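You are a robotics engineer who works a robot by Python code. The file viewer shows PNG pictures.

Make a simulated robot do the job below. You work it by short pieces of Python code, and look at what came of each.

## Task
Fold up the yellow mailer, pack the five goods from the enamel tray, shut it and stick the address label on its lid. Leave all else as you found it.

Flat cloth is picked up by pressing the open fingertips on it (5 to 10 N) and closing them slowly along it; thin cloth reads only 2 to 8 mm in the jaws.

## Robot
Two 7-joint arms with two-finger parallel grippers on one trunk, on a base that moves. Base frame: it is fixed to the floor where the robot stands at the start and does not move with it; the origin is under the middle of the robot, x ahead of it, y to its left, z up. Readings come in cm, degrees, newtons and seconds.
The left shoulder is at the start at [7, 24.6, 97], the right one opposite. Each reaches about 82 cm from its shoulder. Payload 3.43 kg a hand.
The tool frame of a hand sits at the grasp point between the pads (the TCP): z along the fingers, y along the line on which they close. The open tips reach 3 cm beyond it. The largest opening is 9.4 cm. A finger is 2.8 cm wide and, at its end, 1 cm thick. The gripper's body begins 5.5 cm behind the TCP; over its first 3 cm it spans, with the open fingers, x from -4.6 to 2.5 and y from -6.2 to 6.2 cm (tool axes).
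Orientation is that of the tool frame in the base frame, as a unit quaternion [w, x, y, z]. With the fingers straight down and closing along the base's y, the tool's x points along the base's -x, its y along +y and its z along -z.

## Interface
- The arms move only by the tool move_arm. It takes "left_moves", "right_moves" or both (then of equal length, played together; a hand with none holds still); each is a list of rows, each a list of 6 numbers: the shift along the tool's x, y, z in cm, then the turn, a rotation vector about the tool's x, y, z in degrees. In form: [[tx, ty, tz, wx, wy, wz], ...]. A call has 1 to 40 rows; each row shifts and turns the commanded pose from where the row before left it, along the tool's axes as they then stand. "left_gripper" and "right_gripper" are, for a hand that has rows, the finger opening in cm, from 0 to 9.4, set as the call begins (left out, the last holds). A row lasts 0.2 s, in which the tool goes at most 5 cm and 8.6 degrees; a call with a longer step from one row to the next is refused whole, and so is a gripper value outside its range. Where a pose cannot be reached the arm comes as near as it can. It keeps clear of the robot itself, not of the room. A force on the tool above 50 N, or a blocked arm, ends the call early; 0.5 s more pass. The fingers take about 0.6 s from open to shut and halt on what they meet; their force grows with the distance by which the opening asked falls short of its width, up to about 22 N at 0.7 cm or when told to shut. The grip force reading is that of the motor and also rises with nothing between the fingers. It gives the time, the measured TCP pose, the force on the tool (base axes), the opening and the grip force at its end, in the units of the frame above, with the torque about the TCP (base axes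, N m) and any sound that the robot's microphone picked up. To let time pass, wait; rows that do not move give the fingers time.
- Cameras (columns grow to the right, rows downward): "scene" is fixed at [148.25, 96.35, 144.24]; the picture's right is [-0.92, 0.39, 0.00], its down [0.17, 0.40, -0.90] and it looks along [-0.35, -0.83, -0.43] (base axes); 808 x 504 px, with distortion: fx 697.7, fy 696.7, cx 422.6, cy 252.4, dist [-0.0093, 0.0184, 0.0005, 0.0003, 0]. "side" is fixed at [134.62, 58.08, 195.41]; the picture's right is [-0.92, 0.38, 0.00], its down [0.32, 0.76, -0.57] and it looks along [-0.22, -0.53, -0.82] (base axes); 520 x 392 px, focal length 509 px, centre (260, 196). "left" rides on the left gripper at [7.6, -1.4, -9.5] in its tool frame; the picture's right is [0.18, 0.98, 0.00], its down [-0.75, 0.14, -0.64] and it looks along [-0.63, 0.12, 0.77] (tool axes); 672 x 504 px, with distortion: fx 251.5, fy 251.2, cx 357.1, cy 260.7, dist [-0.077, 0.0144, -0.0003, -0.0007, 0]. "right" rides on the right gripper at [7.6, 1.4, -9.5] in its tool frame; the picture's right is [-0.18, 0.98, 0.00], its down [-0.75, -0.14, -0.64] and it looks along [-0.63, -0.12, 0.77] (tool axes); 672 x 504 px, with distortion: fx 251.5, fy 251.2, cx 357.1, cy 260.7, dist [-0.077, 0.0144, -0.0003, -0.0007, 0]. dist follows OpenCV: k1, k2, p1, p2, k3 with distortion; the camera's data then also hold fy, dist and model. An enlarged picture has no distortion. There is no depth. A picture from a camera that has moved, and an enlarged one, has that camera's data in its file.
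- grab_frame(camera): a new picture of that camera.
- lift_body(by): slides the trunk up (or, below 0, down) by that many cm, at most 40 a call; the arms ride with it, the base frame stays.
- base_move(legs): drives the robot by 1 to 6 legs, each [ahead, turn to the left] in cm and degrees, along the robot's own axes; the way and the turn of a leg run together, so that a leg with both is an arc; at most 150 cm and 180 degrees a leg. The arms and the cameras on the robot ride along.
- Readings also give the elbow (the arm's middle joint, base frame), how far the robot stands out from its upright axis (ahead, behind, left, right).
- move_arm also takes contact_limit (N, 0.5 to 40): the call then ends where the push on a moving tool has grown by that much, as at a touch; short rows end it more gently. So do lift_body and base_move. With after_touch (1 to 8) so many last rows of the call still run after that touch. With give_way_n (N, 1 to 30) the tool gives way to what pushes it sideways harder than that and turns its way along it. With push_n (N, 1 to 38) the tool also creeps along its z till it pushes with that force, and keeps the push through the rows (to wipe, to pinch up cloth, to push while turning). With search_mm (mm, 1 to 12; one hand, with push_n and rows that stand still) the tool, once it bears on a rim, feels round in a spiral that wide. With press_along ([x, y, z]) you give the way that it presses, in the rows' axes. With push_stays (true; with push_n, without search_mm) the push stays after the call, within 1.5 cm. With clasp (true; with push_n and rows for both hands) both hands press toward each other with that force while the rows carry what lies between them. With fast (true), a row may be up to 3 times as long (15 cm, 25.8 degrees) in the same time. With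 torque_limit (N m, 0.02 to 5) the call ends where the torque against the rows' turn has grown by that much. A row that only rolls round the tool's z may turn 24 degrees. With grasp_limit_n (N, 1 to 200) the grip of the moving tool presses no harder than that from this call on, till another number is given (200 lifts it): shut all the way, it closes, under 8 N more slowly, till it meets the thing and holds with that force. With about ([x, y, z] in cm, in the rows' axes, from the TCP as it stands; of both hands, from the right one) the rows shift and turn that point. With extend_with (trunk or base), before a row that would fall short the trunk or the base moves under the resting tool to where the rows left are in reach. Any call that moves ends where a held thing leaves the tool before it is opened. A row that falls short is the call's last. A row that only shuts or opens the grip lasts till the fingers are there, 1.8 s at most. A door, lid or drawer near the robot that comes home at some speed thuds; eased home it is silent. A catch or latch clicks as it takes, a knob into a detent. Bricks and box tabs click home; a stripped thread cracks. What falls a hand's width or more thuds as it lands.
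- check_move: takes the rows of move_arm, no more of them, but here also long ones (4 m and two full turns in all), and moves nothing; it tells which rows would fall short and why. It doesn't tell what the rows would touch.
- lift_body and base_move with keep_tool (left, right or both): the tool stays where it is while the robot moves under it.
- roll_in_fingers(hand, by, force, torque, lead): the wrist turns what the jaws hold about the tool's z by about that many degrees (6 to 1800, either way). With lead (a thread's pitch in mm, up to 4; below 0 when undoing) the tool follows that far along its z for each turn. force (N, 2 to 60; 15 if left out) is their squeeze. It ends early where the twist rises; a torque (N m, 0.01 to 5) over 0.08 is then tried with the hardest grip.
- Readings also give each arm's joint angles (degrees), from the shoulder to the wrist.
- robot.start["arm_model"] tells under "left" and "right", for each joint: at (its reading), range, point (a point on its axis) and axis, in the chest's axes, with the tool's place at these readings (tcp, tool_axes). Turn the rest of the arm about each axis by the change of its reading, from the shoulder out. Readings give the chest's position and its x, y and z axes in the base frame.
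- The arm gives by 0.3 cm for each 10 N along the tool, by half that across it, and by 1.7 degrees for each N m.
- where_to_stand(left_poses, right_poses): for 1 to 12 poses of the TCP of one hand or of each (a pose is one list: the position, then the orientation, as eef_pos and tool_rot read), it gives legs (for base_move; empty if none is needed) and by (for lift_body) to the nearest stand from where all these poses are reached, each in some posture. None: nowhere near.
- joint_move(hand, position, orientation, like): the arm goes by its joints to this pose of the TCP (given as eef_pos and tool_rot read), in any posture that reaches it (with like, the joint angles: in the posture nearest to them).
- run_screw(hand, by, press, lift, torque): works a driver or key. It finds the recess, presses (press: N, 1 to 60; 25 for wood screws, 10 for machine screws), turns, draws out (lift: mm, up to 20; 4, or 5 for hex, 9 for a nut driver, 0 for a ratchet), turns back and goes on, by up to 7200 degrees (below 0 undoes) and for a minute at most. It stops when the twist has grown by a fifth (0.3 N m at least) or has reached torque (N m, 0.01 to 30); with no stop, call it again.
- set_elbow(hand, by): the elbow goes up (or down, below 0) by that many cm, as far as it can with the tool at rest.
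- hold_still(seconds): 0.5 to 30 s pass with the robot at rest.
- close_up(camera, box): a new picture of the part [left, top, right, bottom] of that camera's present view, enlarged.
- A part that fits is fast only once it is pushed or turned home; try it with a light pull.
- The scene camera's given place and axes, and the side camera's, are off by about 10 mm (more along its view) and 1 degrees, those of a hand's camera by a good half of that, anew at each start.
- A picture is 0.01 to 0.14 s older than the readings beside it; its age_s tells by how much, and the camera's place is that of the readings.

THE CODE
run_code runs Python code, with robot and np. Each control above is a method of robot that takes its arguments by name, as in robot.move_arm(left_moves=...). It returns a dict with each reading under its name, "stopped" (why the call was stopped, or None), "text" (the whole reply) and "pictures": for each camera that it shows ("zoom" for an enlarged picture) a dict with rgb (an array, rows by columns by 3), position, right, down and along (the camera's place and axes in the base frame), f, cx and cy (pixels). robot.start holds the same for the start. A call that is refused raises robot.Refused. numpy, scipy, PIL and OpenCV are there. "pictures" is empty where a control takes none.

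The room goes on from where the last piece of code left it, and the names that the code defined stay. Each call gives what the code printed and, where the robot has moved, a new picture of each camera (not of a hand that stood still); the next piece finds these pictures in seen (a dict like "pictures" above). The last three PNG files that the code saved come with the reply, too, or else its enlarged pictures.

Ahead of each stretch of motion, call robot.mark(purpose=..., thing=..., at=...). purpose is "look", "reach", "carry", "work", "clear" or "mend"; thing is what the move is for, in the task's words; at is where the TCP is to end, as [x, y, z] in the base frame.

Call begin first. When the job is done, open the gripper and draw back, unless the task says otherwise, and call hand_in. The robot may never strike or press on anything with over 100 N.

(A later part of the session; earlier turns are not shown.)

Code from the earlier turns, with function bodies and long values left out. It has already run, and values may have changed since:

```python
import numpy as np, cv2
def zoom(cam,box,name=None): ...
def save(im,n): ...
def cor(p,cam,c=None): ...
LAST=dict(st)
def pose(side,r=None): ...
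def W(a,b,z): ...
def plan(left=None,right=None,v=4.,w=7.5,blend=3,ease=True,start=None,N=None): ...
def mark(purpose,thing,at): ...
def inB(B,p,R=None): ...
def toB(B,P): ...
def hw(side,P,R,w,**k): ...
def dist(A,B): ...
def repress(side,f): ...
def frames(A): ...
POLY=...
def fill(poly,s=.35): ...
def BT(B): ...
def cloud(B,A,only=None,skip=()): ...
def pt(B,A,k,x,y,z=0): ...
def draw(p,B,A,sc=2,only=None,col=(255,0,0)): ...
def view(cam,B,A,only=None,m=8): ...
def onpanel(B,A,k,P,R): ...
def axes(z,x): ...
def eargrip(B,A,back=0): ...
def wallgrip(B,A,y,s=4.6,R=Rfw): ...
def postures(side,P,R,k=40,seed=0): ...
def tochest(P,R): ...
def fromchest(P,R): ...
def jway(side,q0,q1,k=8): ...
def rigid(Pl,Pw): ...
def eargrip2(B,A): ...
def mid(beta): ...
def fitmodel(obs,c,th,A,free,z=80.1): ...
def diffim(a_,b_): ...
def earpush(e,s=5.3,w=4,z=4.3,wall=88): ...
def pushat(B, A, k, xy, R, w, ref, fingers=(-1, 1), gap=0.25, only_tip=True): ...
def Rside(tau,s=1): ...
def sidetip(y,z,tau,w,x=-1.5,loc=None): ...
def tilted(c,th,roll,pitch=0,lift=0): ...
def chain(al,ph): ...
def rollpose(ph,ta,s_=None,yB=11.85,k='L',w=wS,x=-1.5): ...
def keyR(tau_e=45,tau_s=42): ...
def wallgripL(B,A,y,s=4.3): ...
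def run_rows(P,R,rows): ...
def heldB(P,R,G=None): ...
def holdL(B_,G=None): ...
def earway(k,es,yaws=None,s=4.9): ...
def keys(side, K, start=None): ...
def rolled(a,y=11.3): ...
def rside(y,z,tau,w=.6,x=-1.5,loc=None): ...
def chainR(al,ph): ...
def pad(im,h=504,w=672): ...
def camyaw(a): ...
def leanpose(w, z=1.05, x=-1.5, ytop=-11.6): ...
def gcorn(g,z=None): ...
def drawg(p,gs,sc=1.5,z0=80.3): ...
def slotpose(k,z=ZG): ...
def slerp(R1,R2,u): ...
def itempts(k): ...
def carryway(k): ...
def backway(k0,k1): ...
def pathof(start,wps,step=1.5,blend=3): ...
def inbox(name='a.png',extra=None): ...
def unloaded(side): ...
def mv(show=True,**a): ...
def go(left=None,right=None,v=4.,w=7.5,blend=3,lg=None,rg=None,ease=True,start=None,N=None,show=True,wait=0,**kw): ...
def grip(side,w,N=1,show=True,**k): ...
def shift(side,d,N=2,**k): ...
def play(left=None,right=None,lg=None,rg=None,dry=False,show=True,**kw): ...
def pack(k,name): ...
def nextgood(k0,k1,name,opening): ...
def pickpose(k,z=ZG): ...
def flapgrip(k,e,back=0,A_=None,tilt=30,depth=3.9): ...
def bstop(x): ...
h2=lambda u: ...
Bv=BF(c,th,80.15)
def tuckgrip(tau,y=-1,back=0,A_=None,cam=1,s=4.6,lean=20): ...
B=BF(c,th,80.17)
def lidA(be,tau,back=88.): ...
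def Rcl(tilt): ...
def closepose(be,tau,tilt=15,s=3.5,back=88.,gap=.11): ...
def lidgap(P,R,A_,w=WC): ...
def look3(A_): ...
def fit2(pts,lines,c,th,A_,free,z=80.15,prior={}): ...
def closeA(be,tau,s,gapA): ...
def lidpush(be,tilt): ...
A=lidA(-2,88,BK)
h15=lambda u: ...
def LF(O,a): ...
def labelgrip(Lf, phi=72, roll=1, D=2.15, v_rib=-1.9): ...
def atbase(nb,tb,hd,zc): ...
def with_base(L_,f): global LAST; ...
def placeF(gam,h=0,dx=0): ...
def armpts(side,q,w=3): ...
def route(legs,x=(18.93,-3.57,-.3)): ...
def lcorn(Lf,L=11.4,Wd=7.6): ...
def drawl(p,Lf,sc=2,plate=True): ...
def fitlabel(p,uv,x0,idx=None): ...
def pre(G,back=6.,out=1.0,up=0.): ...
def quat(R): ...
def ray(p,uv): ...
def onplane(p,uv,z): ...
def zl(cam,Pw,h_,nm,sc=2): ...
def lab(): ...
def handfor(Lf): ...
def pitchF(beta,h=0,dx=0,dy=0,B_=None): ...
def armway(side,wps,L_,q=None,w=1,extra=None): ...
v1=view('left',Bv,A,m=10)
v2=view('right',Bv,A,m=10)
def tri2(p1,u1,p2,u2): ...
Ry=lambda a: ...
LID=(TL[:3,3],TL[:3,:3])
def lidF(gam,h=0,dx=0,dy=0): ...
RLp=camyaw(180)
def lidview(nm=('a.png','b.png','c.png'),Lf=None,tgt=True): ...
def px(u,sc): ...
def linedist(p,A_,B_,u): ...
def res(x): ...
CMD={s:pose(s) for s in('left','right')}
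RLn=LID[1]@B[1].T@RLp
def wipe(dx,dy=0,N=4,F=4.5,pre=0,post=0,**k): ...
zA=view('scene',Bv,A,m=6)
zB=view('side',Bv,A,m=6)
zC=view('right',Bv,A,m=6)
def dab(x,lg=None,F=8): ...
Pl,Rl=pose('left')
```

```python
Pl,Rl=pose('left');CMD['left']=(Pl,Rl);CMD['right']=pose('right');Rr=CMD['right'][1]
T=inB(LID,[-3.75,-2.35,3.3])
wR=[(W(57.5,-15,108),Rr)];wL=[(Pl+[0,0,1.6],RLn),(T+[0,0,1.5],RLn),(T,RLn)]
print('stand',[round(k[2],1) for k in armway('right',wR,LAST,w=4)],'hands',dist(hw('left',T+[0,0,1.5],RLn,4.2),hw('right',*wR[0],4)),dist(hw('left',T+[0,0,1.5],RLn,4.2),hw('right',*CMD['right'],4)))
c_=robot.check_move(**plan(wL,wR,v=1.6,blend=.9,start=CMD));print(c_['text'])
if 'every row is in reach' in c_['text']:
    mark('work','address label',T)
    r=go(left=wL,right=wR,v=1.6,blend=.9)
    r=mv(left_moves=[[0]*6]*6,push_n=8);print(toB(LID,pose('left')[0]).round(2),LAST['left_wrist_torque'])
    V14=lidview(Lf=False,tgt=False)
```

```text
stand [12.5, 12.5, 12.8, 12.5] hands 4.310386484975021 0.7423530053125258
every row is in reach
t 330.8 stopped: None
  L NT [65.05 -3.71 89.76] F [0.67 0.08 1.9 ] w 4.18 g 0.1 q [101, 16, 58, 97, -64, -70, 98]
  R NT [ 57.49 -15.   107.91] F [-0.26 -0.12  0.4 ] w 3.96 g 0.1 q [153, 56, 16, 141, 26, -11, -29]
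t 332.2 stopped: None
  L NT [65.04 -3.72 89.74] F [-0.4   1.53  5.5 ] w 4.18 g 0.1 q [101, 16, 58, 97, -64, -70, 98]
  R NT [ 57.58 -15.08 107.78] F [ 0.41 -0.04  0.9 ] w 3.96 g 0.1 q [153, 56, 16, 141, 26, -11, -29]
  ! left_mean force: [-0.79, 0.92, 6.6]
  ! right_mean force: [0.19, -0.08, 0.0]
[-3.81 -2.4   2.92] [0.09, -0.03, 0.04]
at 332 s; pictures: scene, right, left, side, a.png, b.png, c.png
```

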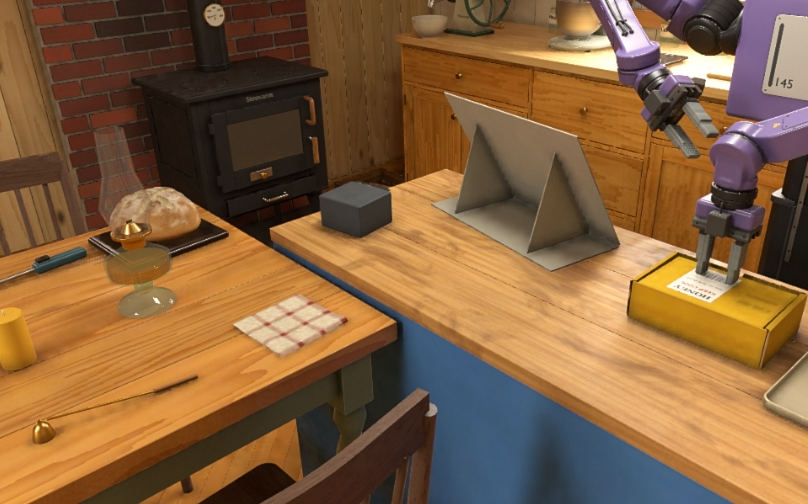

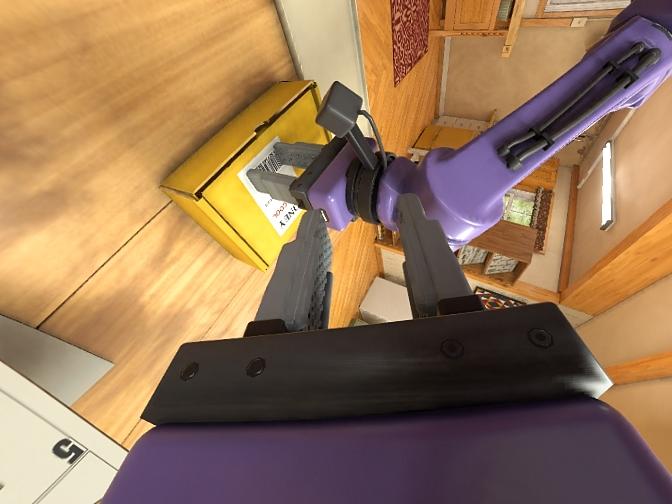

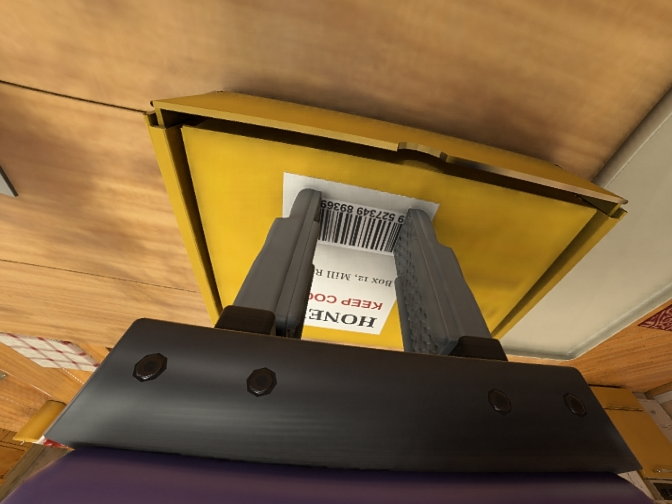

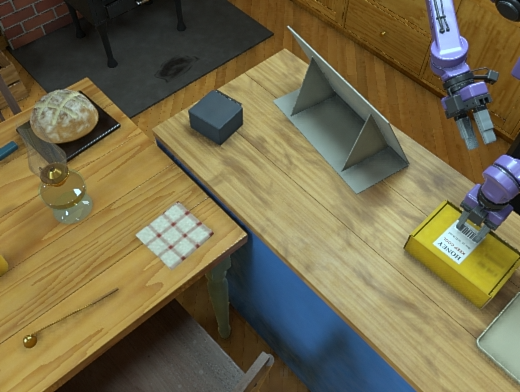

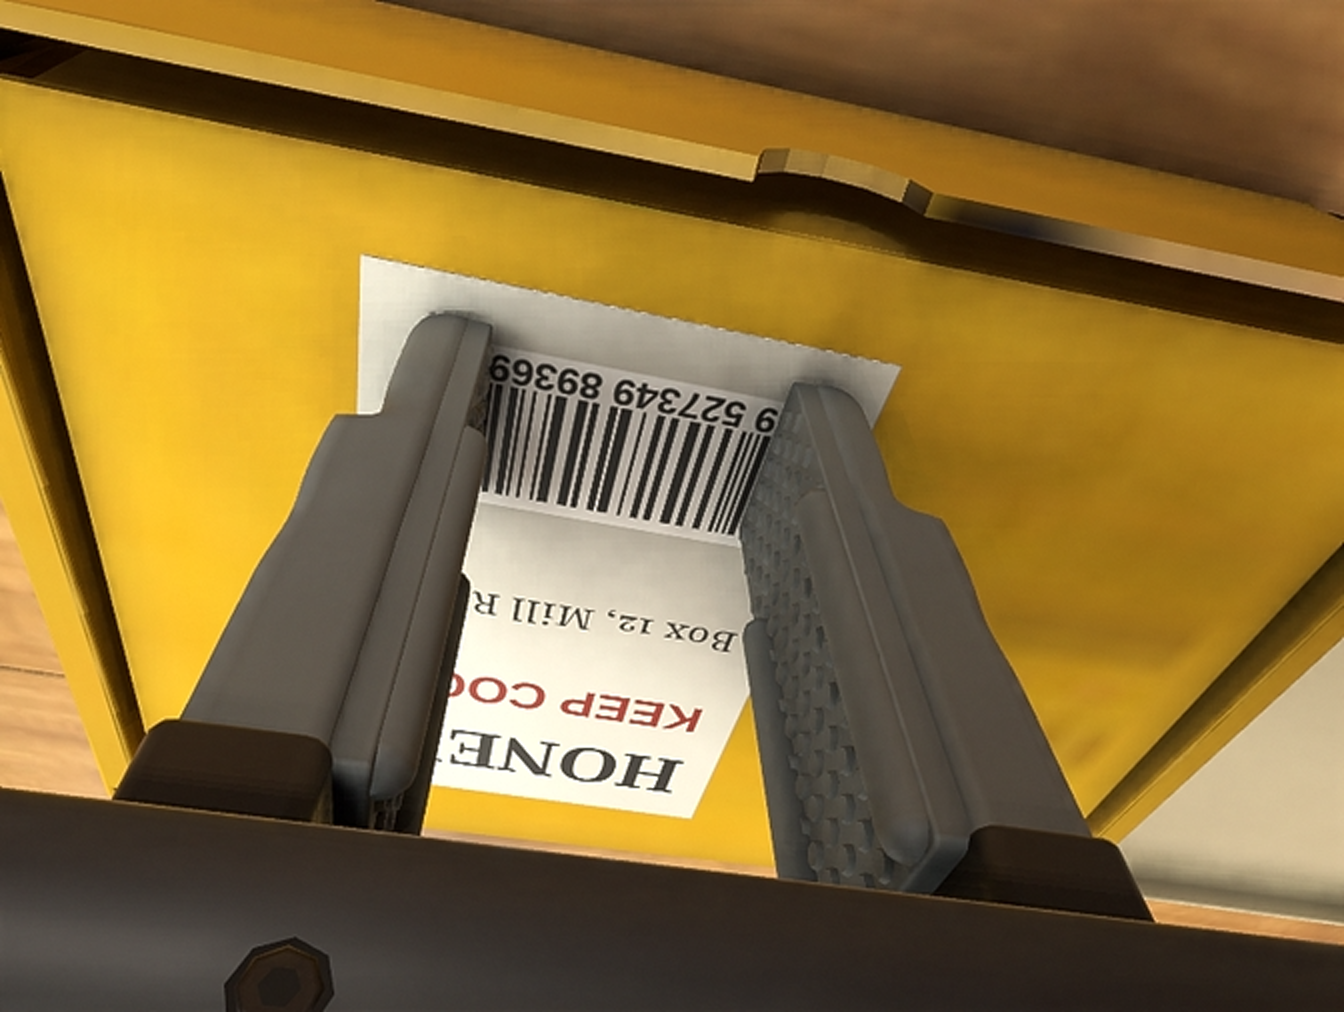

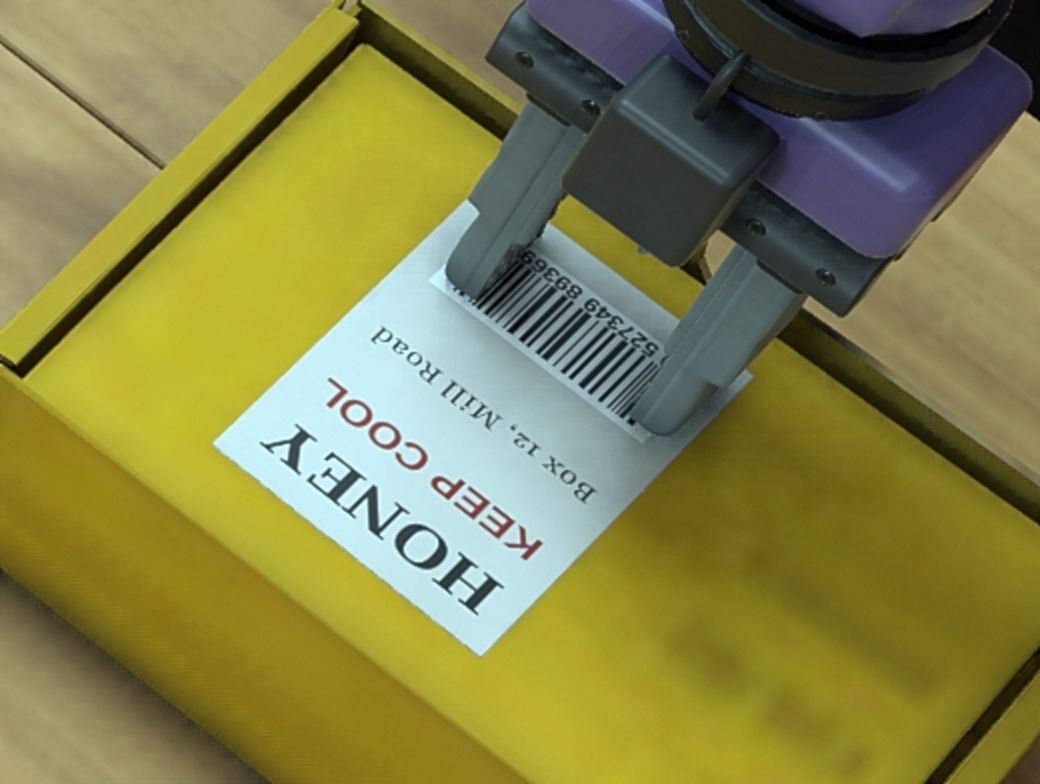

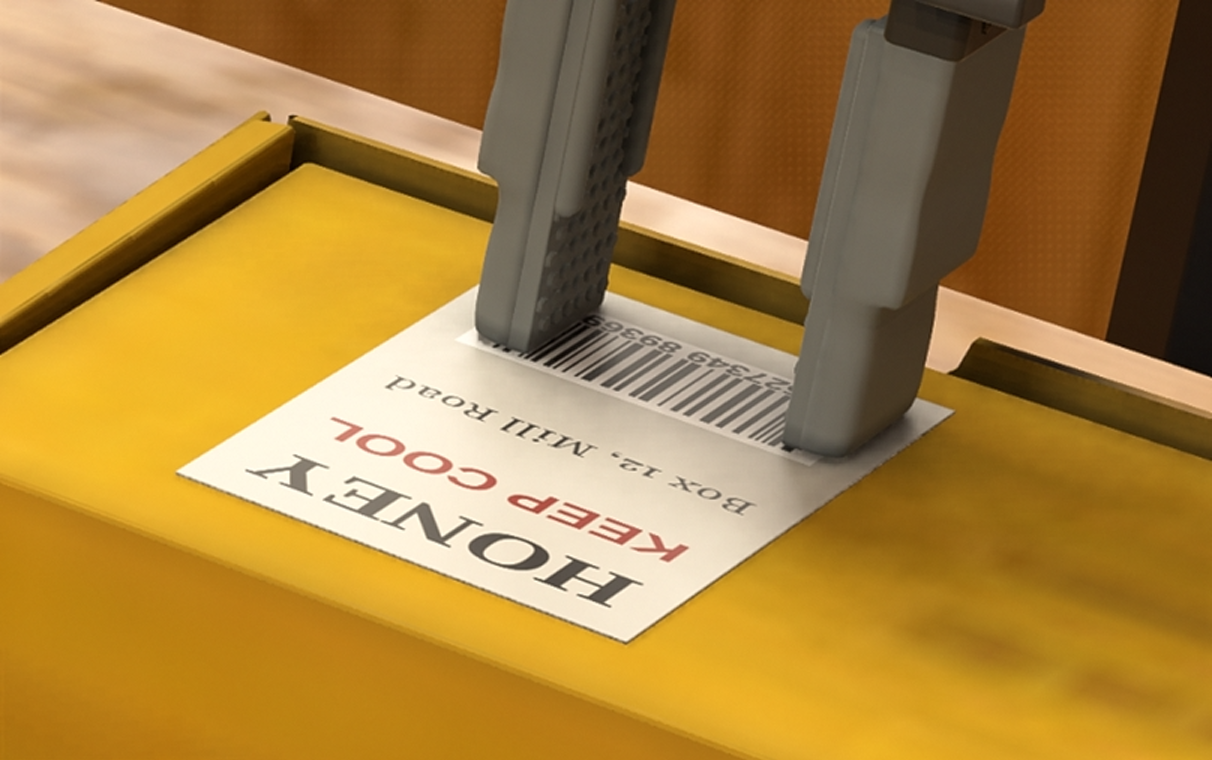

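```python
Pl,Rl=pose('left');CMD['left']=(Pl,Rl)
T=W(66,5,105);mark('clear','address label',T)
r=go(left=[(Pl+[0,0,4],Rl),(T,RLp)],v=3,blend=2,lg=4.2)
zL=view('left',Bv,A,m=12);save(cv2.resize(zL['rgb'],None,fx=2,fy=2,interpolation=cv2.INTER_CUBIC),'a.png')
zA=view('scene',Bv,A,m=6);save(cv2.resize(zA['rgb'],None,fx=2,fy=2,interpolation=cv2.INTER_CUBIC),'b.png')
zC=view('right',Bv,A,m=6);save(cv2.resize(zC['rgb'],None,fx=2,fy=2,interpolation=cv2.INTER_CUBIC),'c.png')
```

```text
t 334.4 stopped: None
  L NT [ 66.26   5.16 104.65] F [-0.68 -0.39 -0.2 ] w 4.19 g 0.0 q [120, 35, 61, 107, -43, -88, 90]
  R NT [ 57.61 -15.03 107.71] F [-0.29  0.96  0.2 ] w 3.96 g 0.2 q [153, 56, 16, 141, 26, -11, -28]
at 334 s; pictures: scene, left, side, a.png, b.png, c.png
```

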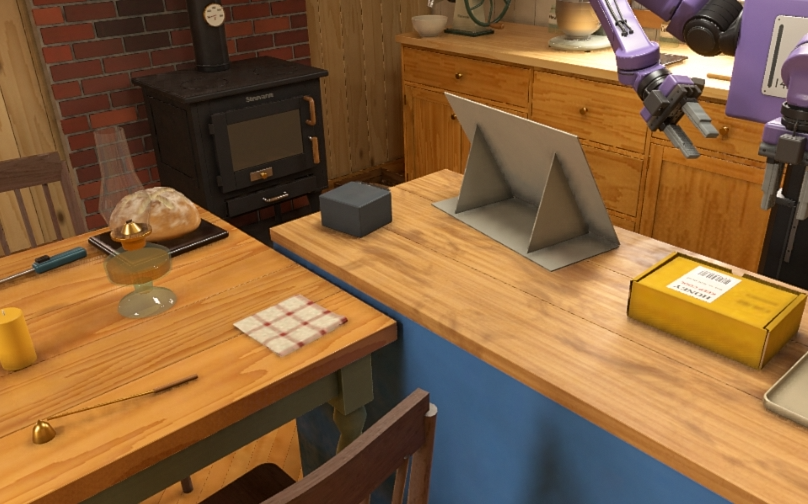

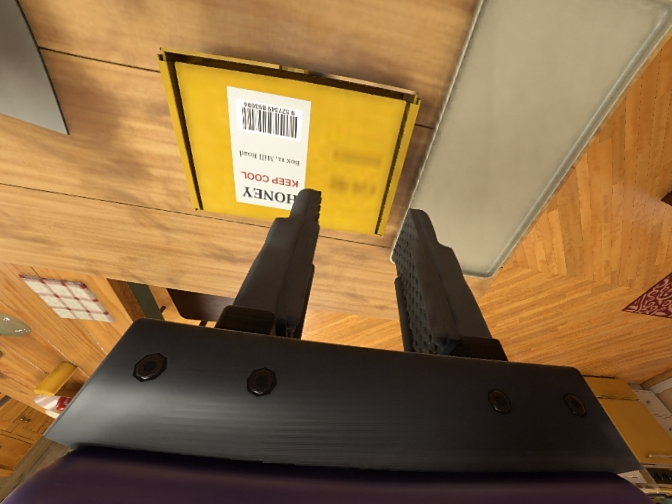

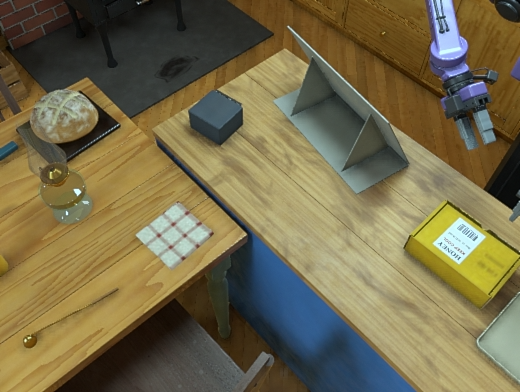

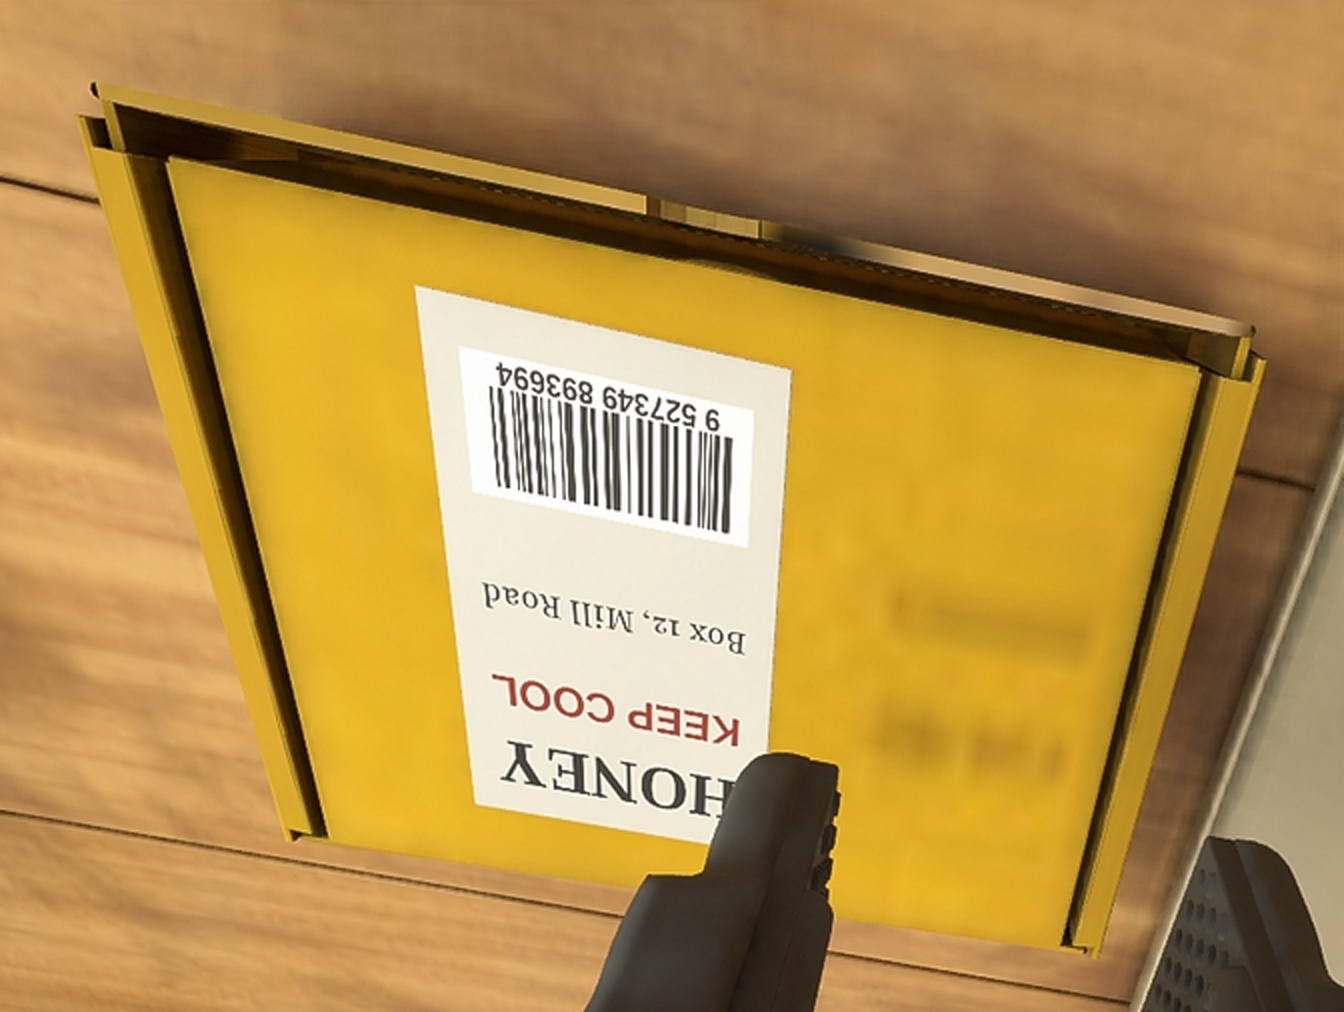

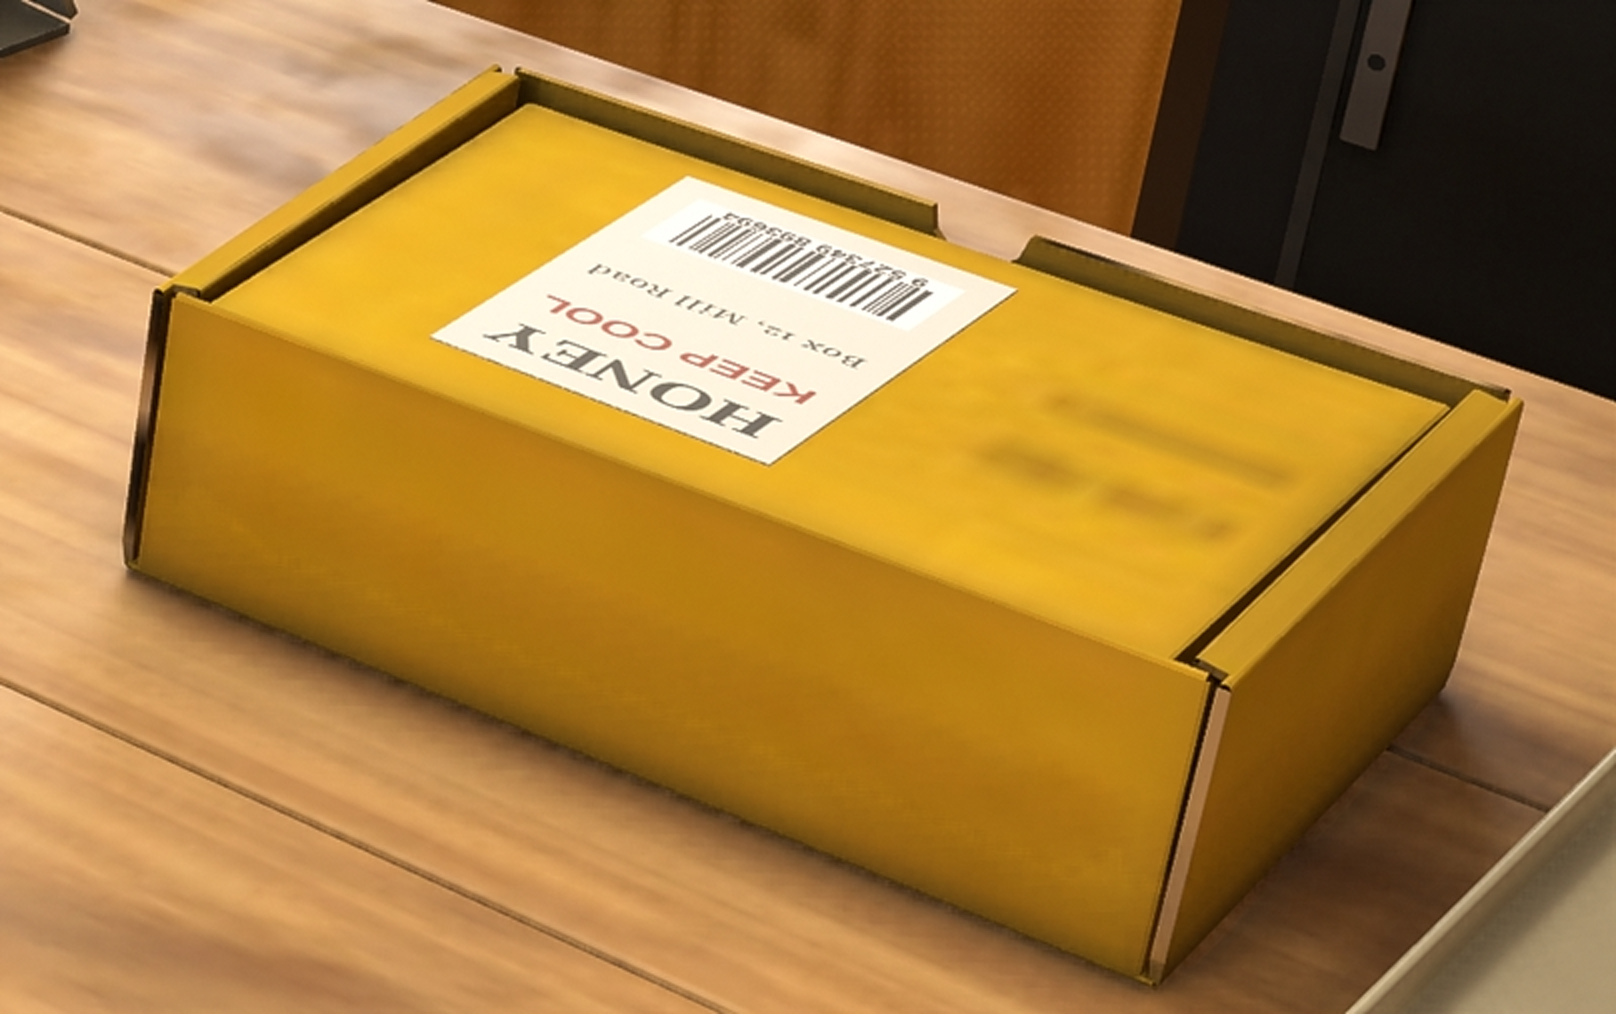

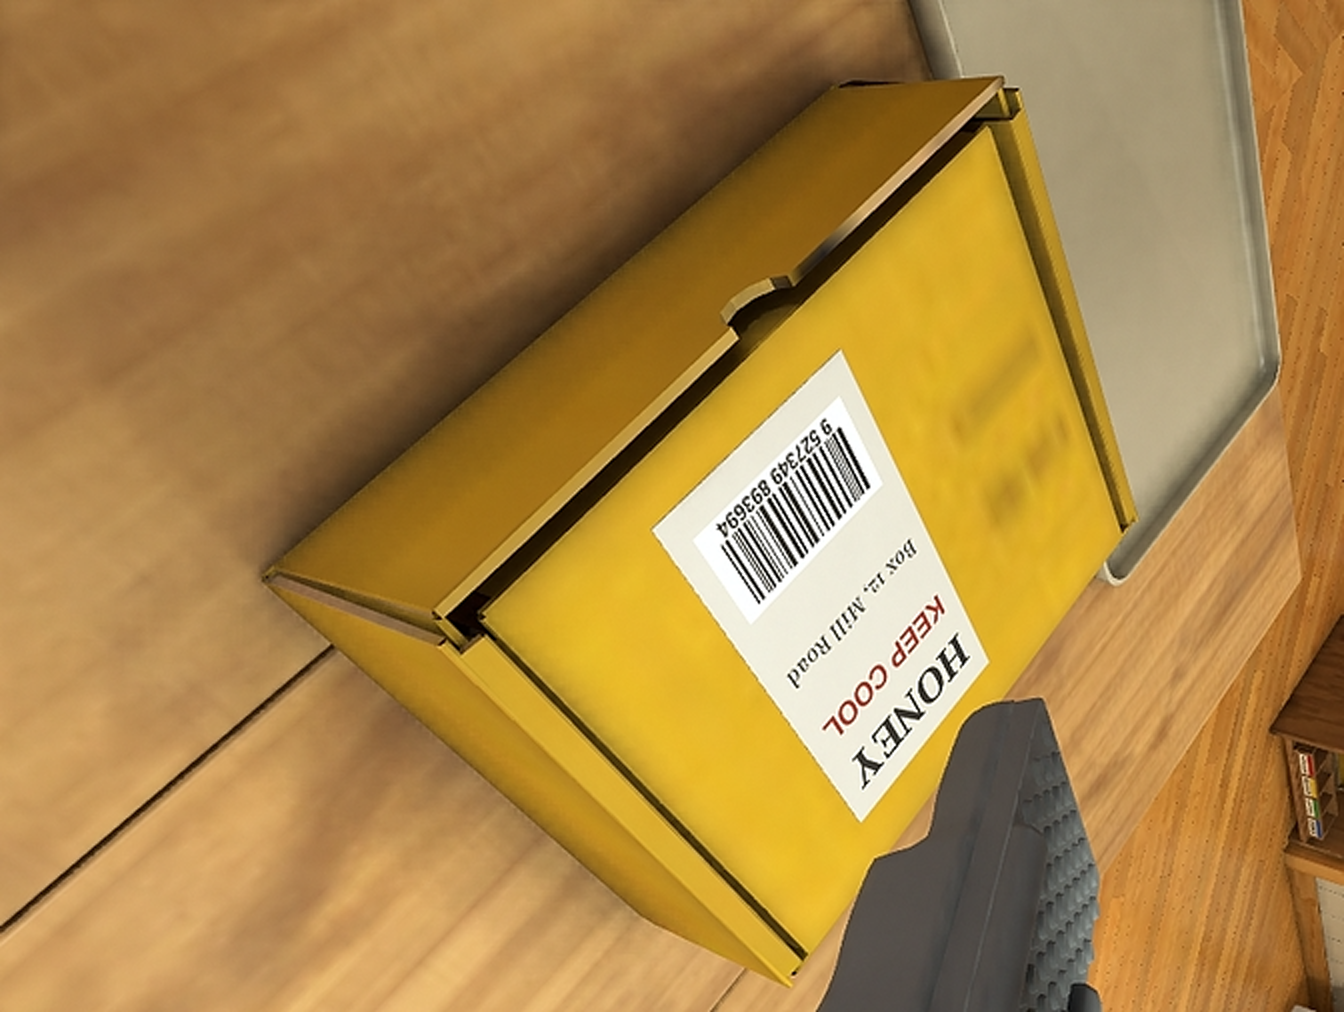

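```python
def gam(im,g=.5): return (255*(im/255.)**g).astype(np.uint8)
z1_=cor(zoom('left',[150,35,215,95]),'left');z2_=cor(zoom('left',[370,72,435,132]),'left')
save(np.hstack([cv2.resize(gam(z['rgb']),None,fx=1.3,fy=1.3,interpolation=cv2.INTER_CUBIC) for z in(z1_,z2_)]),'a.png')
# box corners from the left and right hand cameras
pairs={'front top R outer':((98,84),(432,614)),'front top L outer':((1254,326),(1002,77)),'side R front top outer':((78,115),(443,645)),'side L front top outer':((1266,361),(1019,90)),
 'side R back top outer':((289,841),(790,986)),'side L back top outer':((1099,957),(1138,522)),'lid FR':((168,158),(482,612)),'lid FL':((1200,373),(989,128)),'lid BR':((328,838),(806,955)),'lid BL':((1062,944),(1120,535)),
 'label FR':((415,285),(652,529)),'label FL':((792,370),(841,349)),'label BR':((477,803),(860,821))}
Q={}
for k,(a_,b_) in pairs.items():
    p_,e=tri2(zL,h2(np.array(a_,float)),zC,h2(np.array(b_,float)));Q[k]=toB(B,p_);print(k,Q[k].round(2),round(e,2))
for k,u in(('base FR',(263,578)),('base FL',(836,84)),('base BR',(638,914))):print(k,toB(B,onplane(zC,h2(np.array(u,float)),80.15)).round(2))
```

```text
front top R outer [ -7.54 -11.23   6.85] 0.32
front top L outer [-8.04 10.76  6.78] 0.35
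side R front top outer [ -7.05 -11.58   7.08] 0.28
side L front top outer [-7.54 11.19  6.9 ] 0.33
side R back top outer [  8.   -11.25   6.91] 0.09
side L back top outer [ 7.7  11.67  6.64] 0.31
lid FR [ -6.7  -10.38   6.62] 0.19
lid FL [-7.05 10.01  6.42] 0.3
lid BR [  7.72 -10.19   6.88] 0.11
lid BL [ 7.48 10.5   6.56] 0.25
label FR [-5.54 -6.02  6.7 ] 0.24
label FL [-5.51  1.54  6.64] 0.26
label BR [ 5.81 -5.99  6.94] 0.1
base FR [ -6.76 -11.53  -0.02]
base FL [-7.38 10.96 -0.02]
base BR [  7.84 -11.26  -0.02]
at 334 s; pictures: a.png
```

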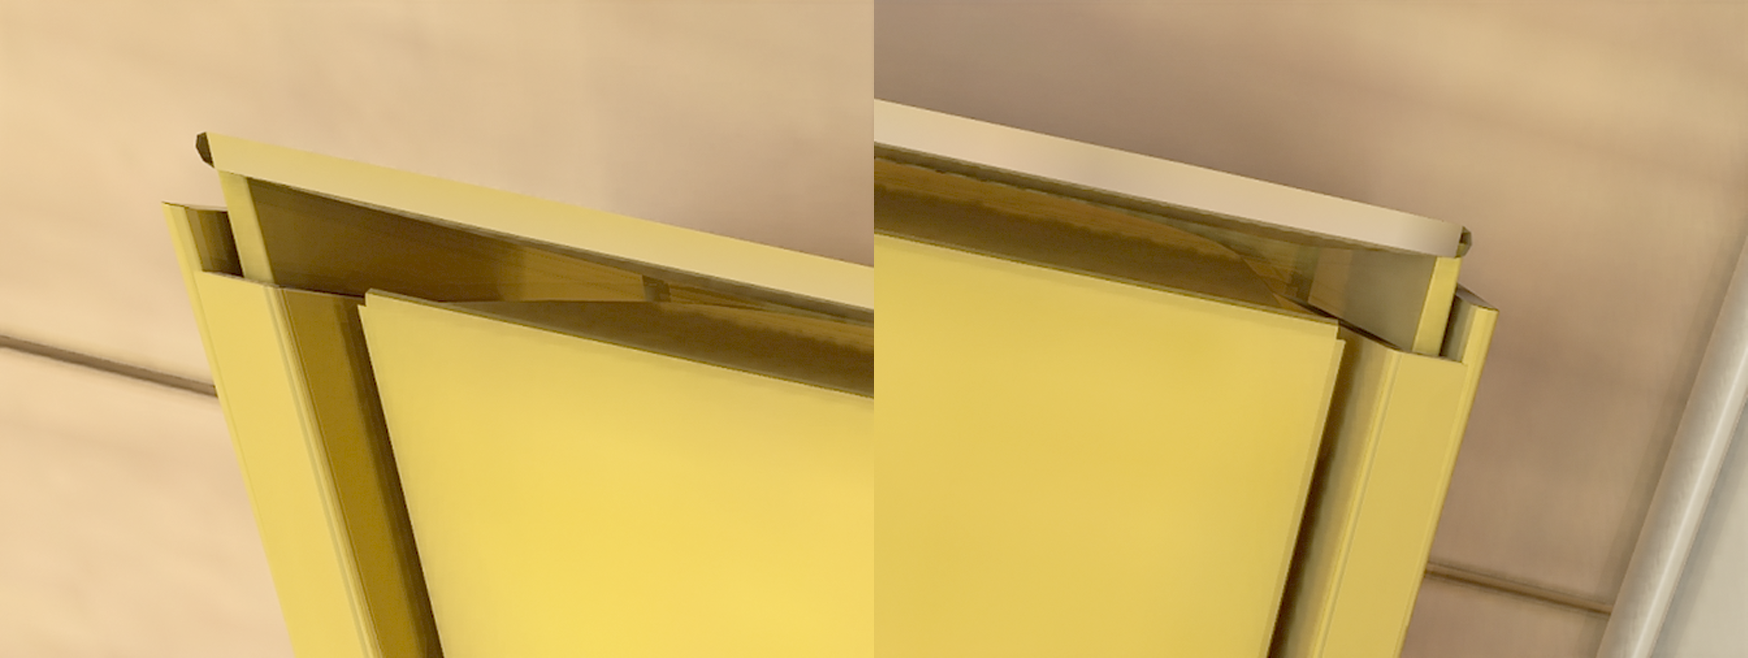

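```python
bef={'RF':((90,172),(277,553)),'LF':((1232,364),(961,73)),'RB':((349,817),(852,969)),'LB':((1226,934),(1204,547))}
Qb={k:tri2(v1,h2(np.array(a_,float)),v2,h2(np.array(b_,float)))[0] for k,(a_,b_) in bef.items()}
print('width before: front %.2f back %.2f'%(np.linalg.norm(Qb['RF']-Qb['LF']),np.linalg.norm(Qb['RB']-Qb['LB'])))
print('width now:    front %.2f back %.2f'%(np.linalg.norm(Q['side R front top outer']-Q['side L front top outer']),np.linalg.norm(Q['side R back top outer']-Q['side L back top outer'])))
lc=(Q['lid FR']+Q['lid FL']+Q['lid BR']+Q['lid BL'])/4;print('label centre from lid centre',((Q['label FL']+Q['label BR'])/2-lc).round(2))
r=robot.hold_still(seconds=3);print([l for l in r['text'].split('\n') if 'heard' in l])
for cam,n_ in(('side','a.png'),('scene','b.png')):
    a_=robot.start['pictures'][cam]['rgb'];b_=robot.grab_frame(camera=cam)['pictures'][cam]['rgb']
    save(np.hstack([a_,b_]) if cam=='scene' else cv2.resize(np.hstack([a_,b_]),None,fx=1.6,fy=1.6,interpolation=cv2.INTER_CUBIC),n_)
zA2=view('scene',Bv,A,m=6);save(cv2.resize(zA2['rgb'],None,fx=1.5,fy=1.5,interpolation=cv2.INTER_CUBIC),'c.png')
```

```text
width before: front 22.74 back 22.86
width now:    front 22.78 back 22.92
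label centre from lid centre [-0.22 -2.21  0.17]
[]
at 337 s; pictures: scene, side, a.png, b.png, c.png
```

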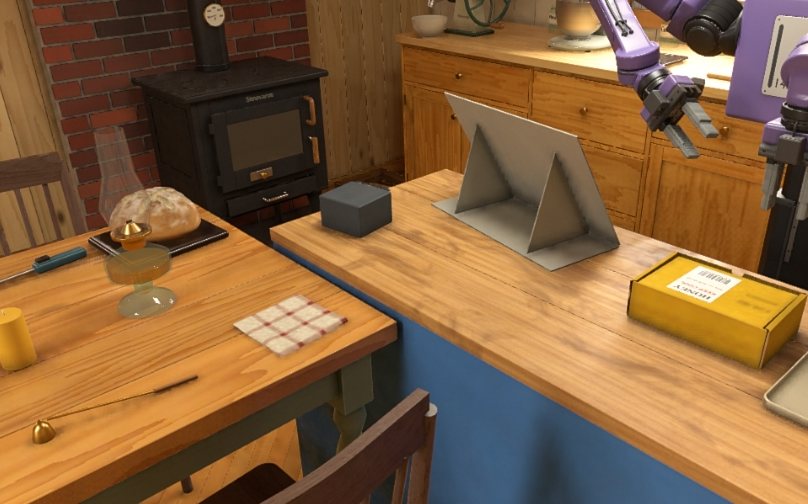

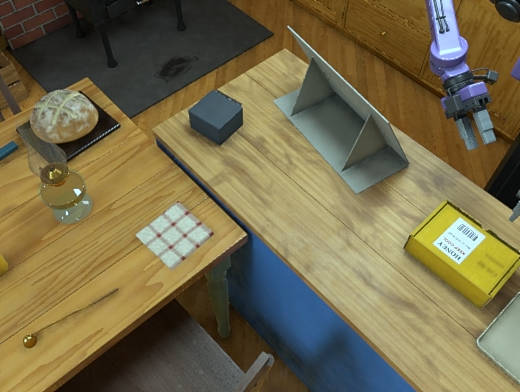

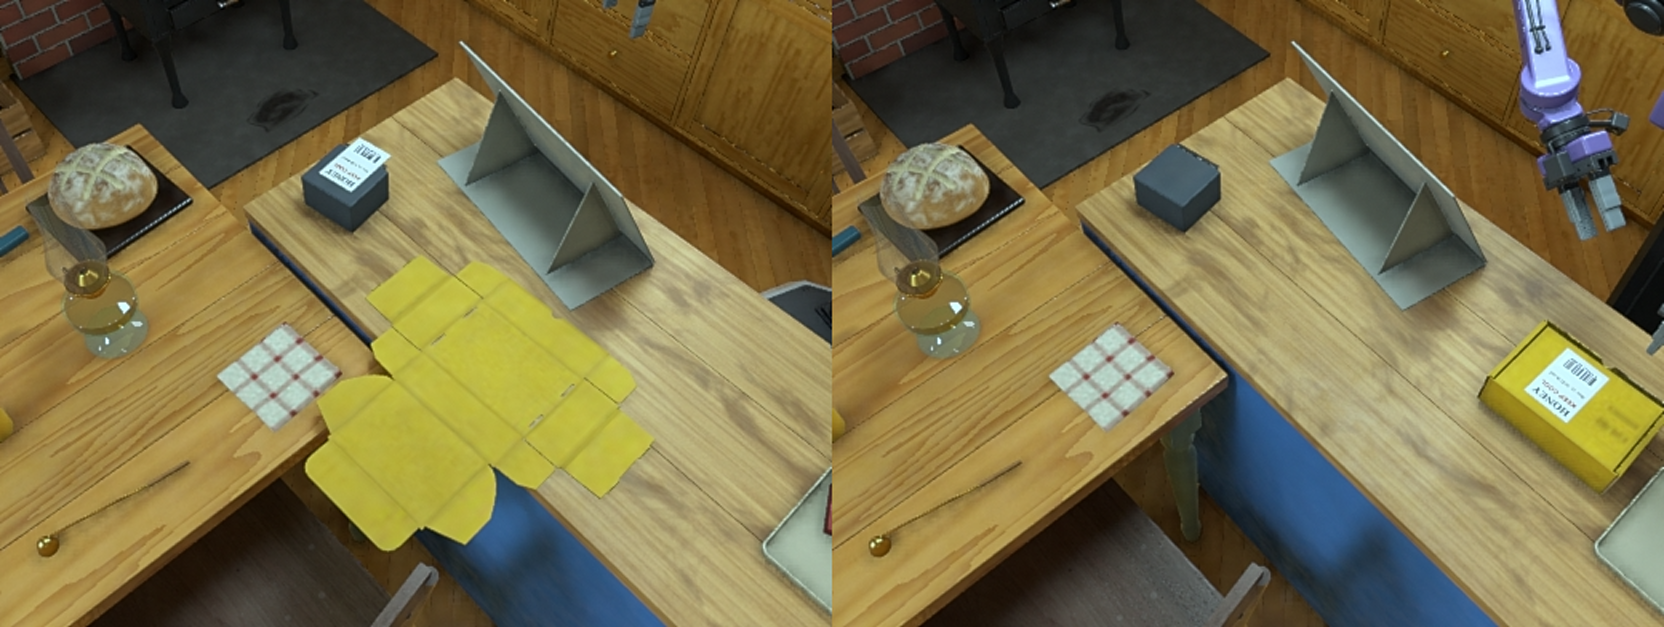

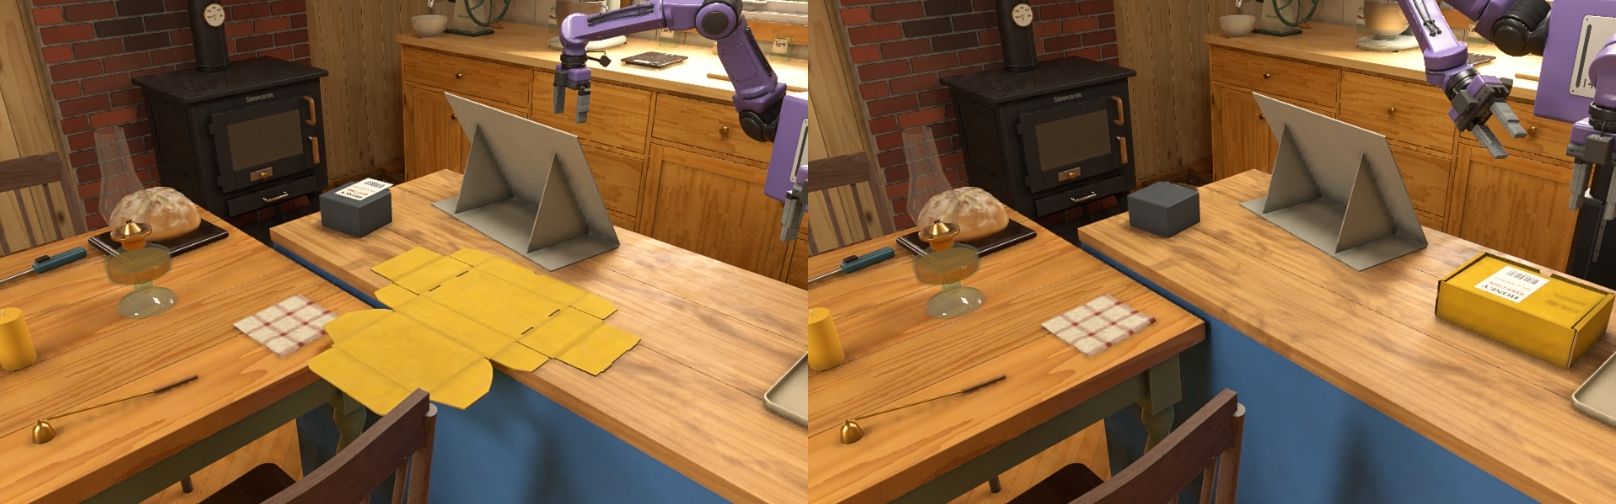

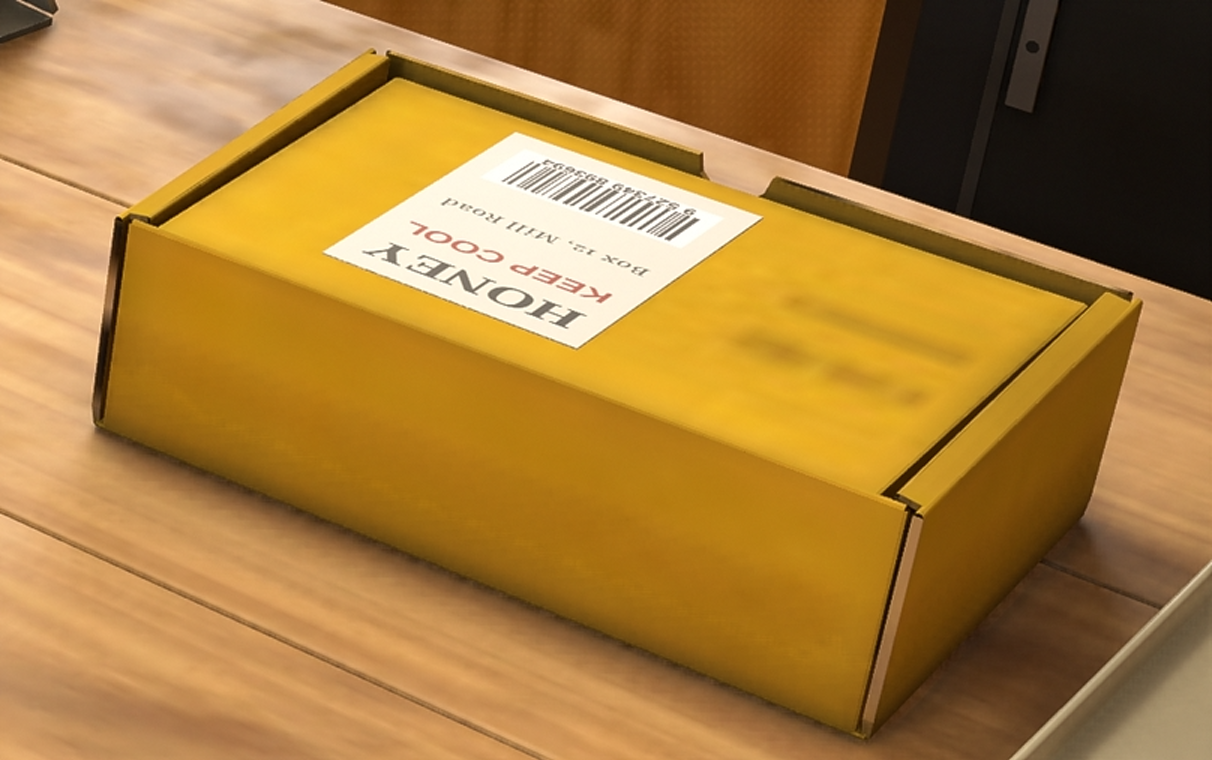

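Request:
hand_in()

```text
Handed in.
```

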